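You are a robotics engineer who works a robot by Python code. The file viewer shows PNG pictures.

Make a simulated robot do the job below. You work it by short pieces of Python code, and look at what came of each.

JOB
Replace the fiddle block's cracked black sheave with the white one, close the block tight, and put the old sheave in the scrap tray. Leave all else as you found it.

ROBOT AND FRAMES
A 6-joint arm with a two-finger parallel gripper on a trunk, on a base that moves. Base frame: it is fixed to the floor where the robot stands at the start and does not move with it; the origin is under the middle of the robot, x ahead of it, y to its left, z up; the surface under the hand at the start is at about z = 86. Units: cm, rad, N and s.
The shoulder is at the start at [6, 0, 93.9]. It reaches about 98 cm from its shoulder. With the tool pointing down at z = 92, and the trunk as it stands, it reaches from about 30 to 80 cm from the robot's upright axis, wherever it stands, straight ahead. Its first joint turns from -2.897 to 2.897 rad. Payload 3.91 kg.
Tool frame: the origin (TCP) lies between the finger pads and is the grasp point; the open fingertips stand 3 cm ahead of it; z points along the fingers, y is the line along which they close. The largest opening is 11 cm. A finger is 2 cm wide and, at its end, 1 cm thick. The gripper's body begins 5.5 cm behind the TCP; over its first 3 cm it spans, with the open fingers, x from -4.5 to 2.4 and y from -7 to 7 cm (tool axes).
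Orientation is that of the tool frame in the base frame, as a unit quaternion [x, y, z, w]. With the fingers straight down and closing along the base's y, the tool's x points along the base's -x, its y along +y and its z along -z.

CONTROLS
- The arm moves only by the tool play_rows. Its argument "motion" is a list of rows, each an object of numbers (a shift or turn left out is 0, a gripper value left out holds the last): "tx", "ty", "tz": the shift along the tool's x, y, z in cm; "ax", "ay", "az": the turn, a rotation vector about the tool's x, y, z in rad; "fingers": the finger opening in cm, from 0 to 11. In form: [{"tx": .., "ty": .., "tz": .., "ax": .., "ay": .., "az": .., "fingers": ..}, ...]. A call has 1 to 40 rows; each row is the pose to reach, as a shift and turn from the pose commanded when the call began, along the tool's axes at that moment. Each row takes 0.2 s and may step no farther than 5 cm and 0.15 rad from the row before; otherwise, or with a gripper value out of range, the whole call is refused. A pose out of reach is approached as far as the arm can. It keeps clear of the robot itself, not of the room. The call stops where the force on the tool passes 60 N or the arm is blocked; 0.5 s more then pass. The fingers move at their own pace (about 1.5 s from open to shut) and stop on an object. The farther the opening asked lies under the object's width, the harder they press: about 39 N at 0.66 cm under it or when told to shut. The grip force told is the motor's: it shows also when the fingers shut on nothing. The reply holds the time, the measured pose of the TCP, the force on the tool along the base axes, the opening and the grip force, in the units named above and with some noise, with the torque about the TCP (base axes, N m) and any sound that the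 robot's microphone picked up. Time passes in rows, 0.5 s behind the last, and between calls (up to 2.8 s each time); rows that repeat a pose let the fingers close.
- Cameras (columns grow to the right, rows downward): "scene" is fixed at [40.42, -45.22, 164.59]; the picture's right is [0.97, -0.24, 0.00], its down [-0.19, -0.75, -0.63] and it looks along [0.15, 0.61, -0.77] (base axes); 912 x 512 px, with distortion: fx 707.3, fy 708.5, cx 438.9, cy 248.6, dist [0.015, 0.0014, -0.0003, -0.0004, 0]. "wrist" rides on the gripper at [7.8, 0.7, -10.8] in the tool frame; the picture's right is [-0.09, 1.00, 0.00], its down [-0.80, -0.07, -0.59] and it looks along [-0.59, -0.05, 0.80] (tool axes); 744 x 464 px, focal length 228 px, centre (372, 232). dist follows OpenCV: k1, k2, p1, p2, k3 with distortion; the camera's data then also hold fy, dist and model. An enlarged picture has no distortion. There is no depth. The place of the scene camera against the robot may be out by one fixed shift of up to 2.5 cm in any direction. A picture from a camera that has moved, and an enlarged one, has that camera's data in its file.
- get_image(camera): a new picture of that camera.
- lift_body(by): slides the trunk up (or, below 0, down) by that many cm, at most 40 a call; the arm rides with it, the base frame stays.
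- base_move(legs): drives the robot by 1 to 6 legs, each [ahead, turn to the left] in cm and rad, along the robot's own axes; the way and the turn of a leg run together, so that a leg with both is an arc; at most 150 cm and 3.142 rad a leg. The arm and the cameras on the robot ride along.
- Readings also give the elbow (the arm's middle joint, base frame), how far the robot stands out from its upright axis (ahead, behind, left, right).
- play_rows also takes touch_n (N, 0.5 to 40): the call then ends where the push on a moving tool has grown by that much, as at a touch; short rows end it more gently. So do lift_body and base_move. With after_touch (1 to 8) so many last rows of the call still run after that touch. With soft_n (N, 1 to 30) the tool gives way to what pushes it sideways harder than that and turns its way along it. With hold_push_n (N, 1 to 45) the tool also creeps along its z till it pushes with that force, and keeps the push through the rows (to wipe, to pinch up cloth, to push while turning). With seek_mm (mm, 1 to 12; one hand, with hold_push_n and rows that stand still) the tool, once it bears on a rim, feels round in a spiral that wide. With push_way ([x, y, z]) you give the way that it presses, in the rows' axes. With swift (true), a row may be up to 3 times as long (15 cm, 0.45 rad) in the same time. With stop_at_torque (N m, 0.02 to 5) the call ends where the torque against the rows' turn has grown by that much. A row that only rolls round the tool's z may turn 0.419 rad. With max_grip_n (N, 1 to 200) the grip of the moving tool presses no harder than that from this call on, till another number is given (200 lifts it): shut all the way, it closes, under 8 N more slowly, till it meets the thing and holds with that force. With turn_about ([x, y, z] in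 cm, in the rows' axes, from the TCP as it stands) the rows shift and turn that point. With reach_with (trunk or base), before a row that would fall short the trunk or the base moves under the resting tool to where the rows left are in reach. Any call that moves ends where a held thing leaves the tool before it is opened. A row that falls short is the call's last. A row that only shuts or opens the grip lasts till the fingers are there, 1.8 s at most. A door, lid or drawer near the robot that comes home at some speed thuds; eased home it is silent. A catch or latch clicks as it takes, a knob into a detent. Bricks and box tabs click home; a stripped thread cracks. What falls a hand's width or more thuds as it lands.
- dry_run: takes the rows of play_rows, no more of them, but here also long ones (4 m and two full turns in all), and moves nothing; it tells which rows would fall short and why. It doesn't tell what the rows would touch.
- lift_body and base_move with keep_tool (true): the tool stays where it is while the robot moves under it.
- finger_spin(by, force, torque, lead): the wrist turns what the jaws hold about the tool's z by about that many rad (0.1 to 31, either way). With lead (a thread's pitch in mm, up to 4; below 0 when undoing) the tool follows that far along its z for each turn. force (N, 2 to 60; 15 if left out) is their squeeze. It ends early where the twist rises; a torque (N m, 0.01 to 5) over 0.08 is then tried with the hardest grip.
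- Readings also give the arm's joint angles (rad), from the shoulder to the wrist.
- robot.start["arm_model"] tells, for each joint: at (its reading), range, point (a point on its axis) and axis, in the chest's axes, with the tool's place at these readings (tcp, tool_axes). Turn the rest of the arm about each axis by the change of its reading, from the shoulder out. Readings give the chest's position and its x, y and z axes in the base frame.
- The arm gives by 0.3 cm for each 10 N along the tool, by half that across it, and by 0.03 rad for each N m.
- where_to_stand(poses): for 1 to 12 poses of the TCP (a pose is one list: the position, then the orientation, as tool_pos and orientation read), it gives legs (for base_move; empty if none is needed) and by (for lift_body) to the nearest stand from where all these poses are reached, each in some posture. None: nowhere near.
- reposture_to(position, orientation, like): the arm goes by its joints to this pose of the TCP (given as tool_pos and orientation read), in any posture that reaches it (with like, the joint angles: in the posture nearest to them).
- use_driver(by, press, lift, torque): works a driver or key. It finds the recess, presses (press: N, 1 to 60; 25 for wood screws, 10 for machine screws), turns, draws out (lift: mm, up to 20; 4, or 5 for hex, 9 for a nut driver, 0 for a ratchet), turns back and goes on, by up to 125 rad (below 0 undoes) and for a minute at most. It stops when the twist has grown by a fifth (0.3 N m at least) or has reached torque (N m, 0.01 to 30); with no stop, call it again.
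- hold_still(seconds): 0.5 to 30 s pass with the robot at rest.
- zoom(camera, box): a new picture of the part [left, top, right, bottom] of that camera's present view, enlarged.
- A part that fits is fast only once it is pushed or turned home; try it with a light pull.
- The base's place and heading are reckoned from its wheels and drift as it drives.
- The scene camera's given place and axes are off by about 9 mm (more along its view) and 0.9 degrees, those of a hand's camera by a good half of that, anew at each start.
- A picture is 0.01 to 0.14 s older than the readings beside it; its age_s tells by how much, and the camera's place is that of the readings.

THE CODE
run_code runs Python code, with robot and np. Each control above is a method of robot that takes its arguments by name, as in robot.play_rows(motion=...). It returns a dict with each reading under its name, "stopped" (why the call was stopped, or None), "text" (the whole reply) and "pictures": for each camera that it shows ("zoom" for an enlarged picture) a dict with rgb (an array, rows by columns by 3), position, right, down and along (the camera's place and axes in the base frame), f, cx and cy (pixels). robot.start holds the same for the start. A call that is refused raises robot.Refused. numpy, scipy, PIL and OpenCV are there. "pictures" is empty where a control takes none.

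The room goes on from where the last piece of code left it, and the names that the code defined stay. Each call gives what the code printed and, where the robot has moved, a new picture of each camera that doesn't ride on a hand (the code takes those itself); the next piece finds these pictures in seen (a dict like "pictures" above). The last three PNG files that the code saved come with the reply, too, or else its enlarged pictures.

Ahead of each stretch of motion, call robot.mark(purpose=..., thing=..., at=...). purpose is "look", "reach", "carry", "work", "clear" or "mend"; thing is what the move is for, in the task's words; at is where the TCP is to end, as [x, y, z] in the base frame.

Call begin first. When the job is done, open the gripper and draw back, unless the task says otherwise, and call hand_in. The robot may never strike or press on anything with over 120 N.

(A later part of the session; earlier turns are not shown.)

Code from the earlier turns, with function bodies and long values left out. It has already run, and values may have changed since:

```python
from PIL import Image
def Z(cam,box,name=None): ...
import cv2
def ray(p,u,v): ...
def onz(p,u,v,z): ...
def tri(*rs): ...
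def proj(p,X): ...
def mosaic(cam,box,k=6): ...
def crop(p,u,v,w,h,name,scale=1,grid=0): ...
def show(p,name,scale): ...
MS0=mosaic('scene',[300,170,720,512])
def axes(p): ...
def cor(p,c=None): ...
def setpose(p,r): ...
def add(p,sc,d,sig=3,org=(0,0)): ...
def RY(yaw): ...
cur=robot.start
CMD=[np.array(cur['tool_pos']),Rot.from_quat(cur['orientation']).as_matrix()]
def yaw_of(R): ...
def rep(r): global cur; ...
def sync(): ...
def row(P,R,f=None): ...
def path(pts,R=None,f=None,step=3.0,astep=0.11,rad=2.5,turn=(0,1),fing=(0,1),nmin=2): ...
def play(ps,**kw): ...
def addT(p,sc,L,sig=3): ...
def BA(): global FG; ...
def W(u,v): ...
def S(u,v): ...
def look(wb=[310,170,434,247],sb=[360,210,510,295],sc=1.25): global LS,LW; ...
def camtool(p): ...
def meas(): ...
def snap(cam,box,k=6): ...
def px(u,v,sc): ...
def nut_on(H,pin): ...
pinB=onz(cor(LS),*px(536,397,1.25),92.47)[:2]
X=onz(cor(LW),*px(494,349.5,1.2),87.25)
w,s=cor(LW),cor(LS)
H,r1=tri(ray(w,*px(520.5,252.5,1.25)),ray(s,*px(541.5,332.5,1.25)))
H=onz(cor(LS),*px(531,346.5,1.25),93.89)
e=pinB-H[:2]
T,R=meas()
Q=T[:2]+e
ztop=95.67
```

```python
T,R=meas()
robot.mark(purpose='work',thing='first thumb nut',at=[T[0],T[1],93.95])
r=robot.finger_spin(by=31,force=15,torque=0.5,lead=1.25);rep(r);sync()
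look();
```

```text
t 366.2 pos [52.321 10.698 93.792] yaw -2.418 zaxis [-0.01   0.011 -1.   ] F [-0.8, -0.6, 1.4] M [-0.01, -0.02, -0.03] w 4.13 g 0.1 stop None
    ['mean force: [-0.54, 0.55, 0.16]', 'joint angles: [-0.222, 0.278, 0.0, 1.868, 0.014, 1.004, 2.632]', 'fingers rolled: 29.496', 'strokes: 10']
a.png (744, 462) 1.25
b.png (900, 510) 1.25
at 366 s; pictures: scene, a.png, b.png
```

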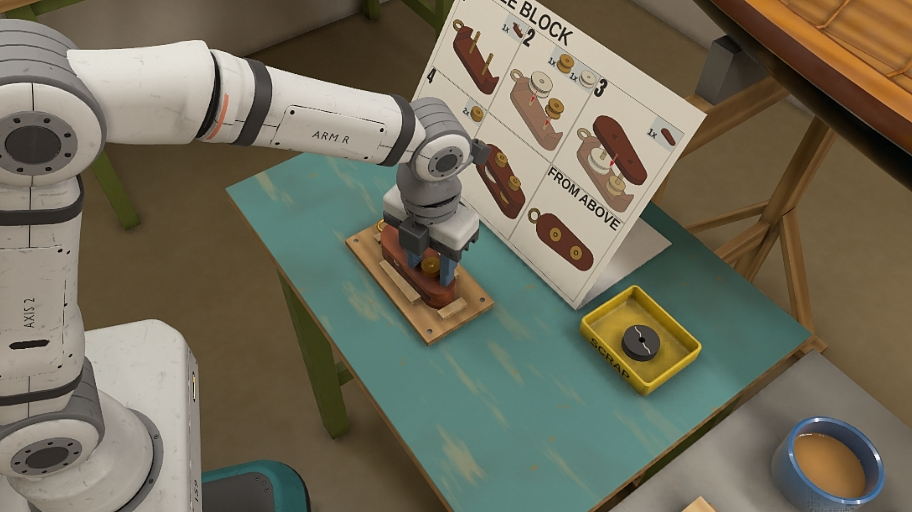

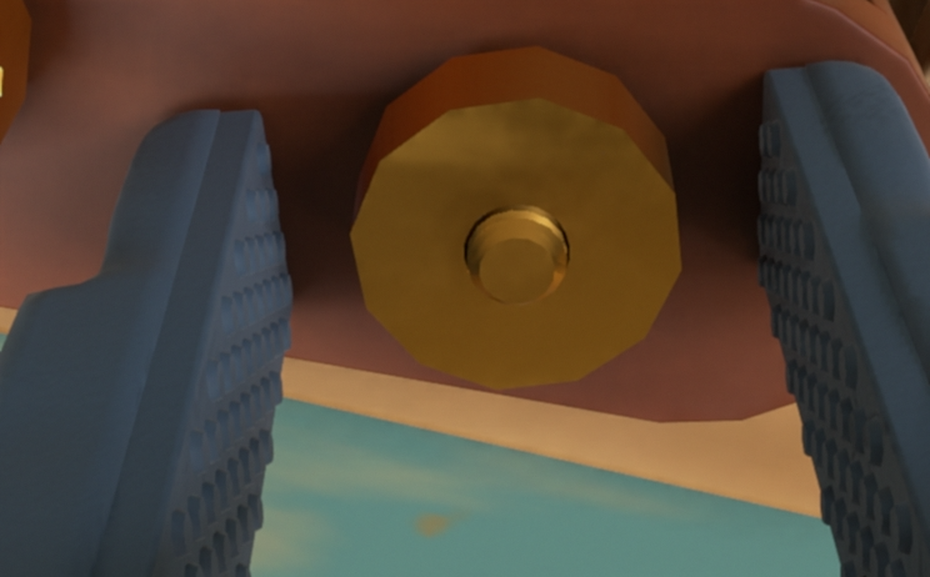

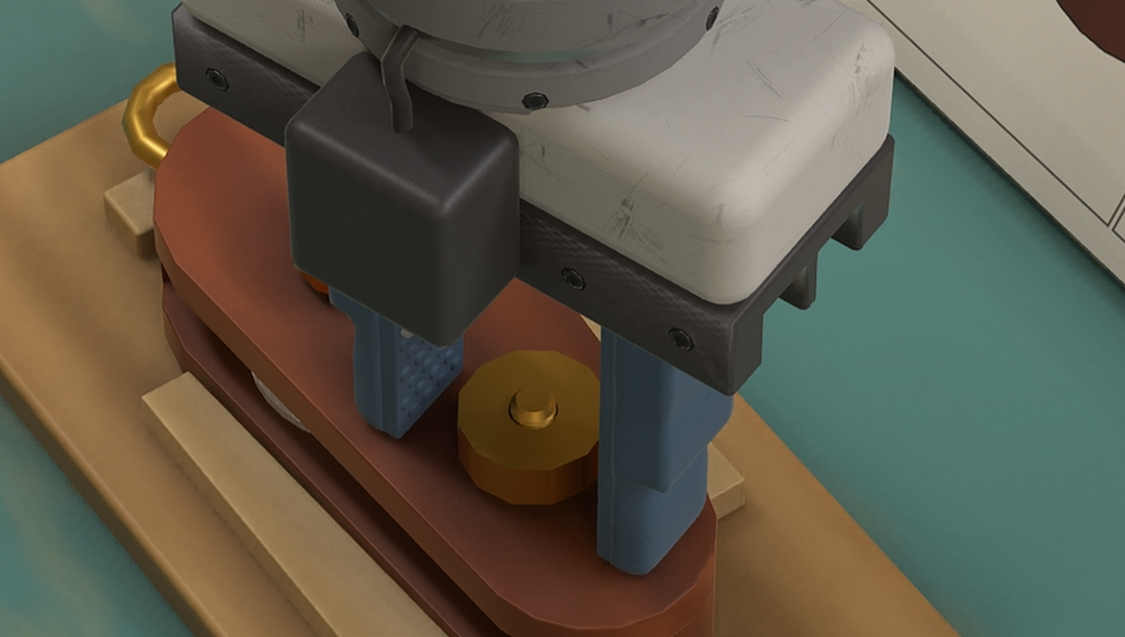

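```python
T,R=meas()
play([(T+[0,0,.25],RY(yaw_of(R)),3.5)])
r=robot.finger_spin(by=6,force=25,torque=0.5,lead=1.25);rep(r);sync()
look();
```

```text
t 367.0 pos [52.253 10.626 94.044] yaw -2.419 zaxis [ 0.003  0.002 -1.   ] F [-0.5, -0.2, 0.6] M [0.02, 0.01, 0.01] w 3.53 g 0.1 stop None
    ['joint angles: [-0.225, 0.269, 0.0, 1.871, 0.0, 0.998, 2.644]', "joints allow a turn about the tool's z of: [0.349, -5.585]"]
t 401.3 pos [52.397 10.803 93.917] yaw -0.698 zaxis [ 0.    -0.003 -1.   ] F [0.0, 0.3, 0.1] M [0.0, -0.01, -0.03] w 4.05 g 0.0 stop the twist at the wrist rose to the torque asked for
    ['mean force: [-0.07, -0.16, 0.29]', 'joint angles: [-0.23, 0.274, 0.0, 1.869, -0.005, 0.997, 0.932]', 'fingers rolled: 5.358', 'strokes: 7', 'stopped: the twist at the wrist rose to the torque asked for']
a.png (744, 462) 1.25
b.png (900, 510) 1.25
at 401 s; pictures: scene, a.png, b.png
```

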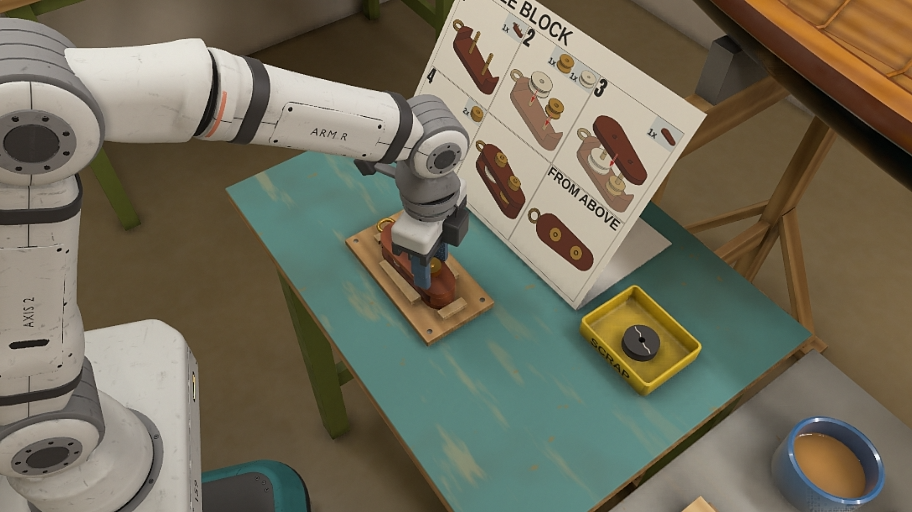

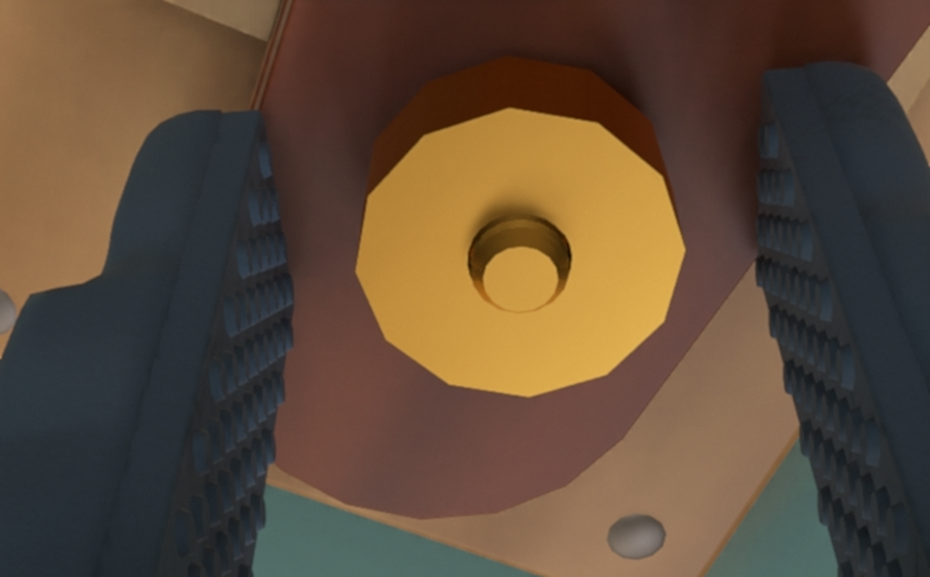

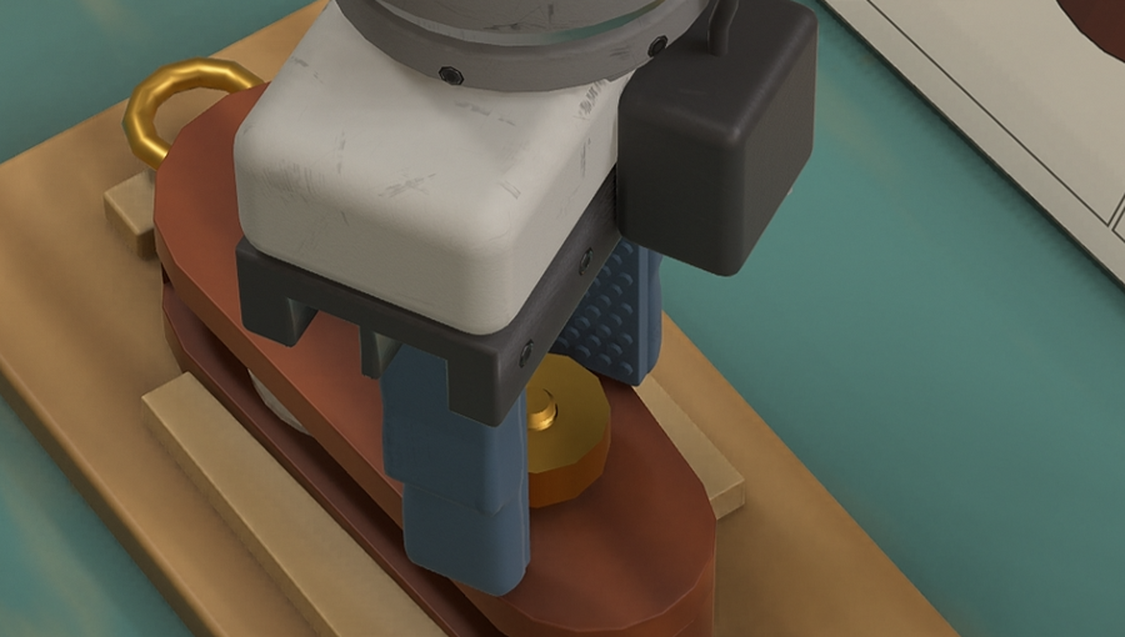

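```python
T,R=meas()
end=[41.5,3,106]
robot.mark(purpose='clear',thing='fiddle block',at=end)
play(path([T+[0,0,8],end],None,9,step=3.2,rad=3.5,fing=(.25,1)))
FS=snap('scene',[340,190,490,350])
a_=MS0['rgb'][(215-170)*6:(315-170)*6,(375-300)*6:(465-300)*6];b_=FS['rgb'][(215-190)*6:(315-190)*6,(375-340)*6:(465-340)*6]
Image.fromarray(cv2.resize(np.hstack([a_,b_]),None,fx=1.5,fy=1.5,interpolation=cv2.INTER_CUBIC)).save('a.png')
Z('wrist',[330,100,560,270],'b.png');
```

```text
t 403.8 pos [ 41.534   3.05  106.198] yaw -0.700 zaxis [ 0.007 -0.002 -1.   ] F [-0.2, 0.3, 0.1] M [0.02, -0.02, 0.0] w 9.01 g 0.1 stop None
    ['joint angles: [-0.086, -0.115, 0.0, 1.99, -0.003, 1.262, 0.785]', "joints allow a turn about the tool's z of: [2.094, -3.665]"]
b.png {'position': [35.93, 8.59, 116.97], 'right': [0.7087, 0.7055, 0.0037], 'down': [0.5632, -0.5689, 0.5993], 'along': [0.425, -0.4226, -0.8005], 'f': 622.0, 'cx': 172.8, 'cy': 360.3, 'age_s': 0.045, 'rgb': (464, 744, 3)}
at 404 s; pictures: scene, a.png, b.png
```

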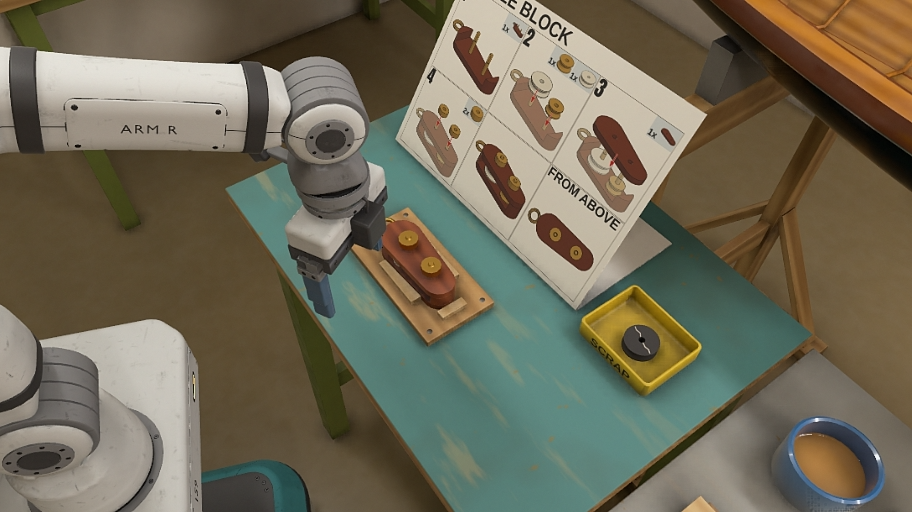

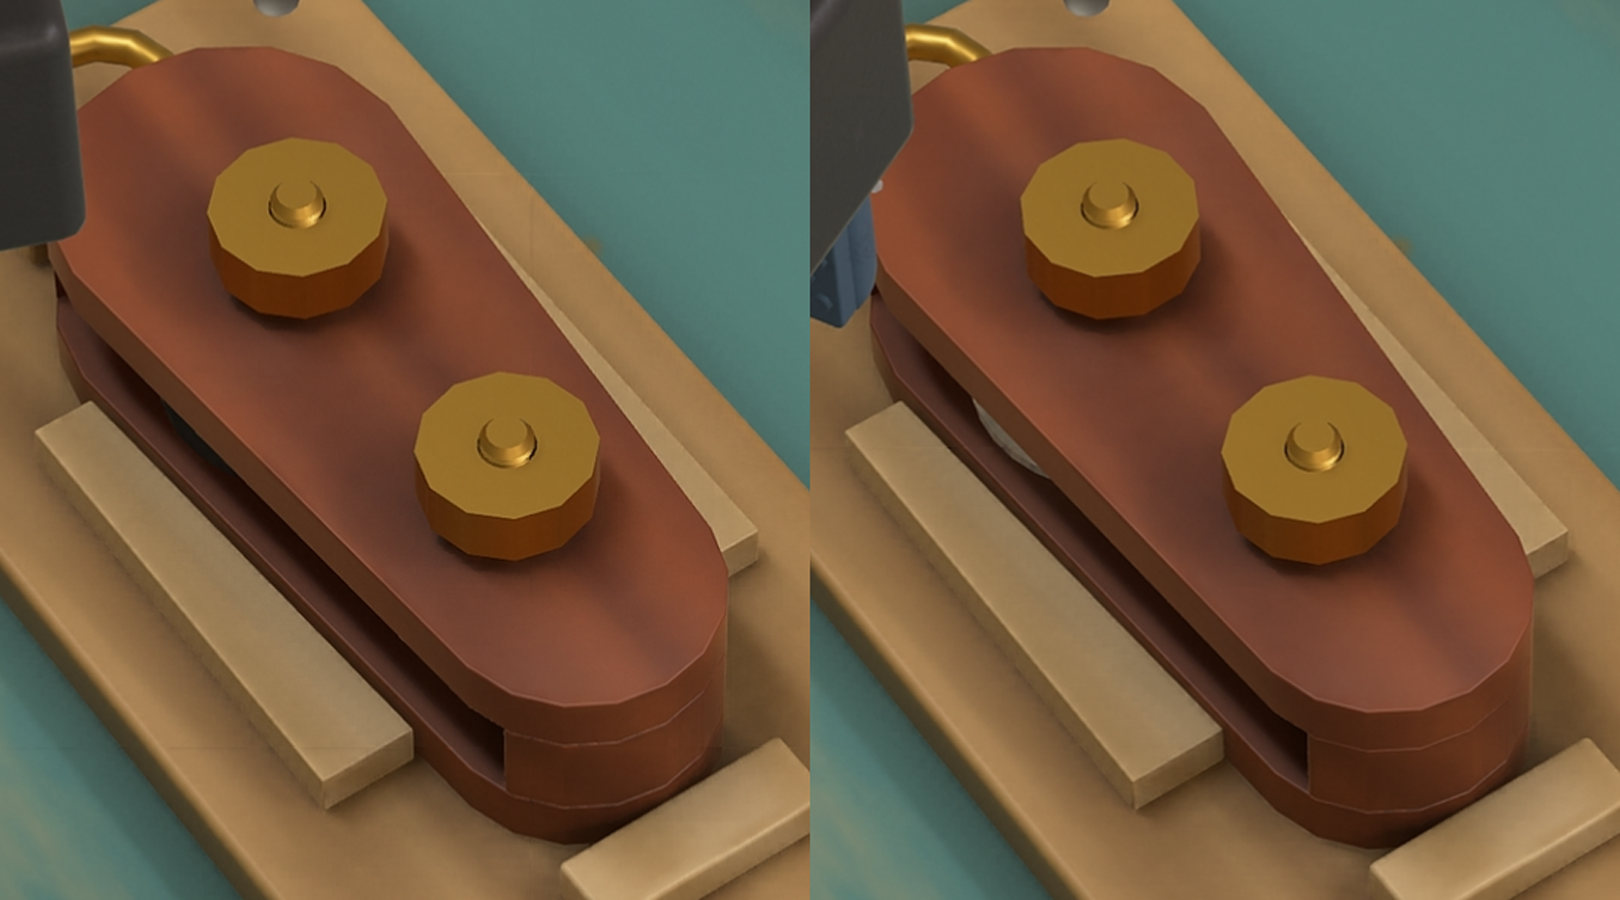

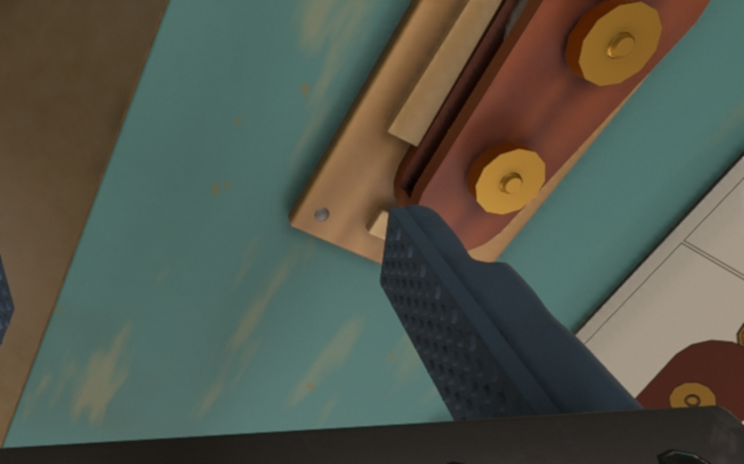

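Request:
hand_in()

```text
Handed in.
```

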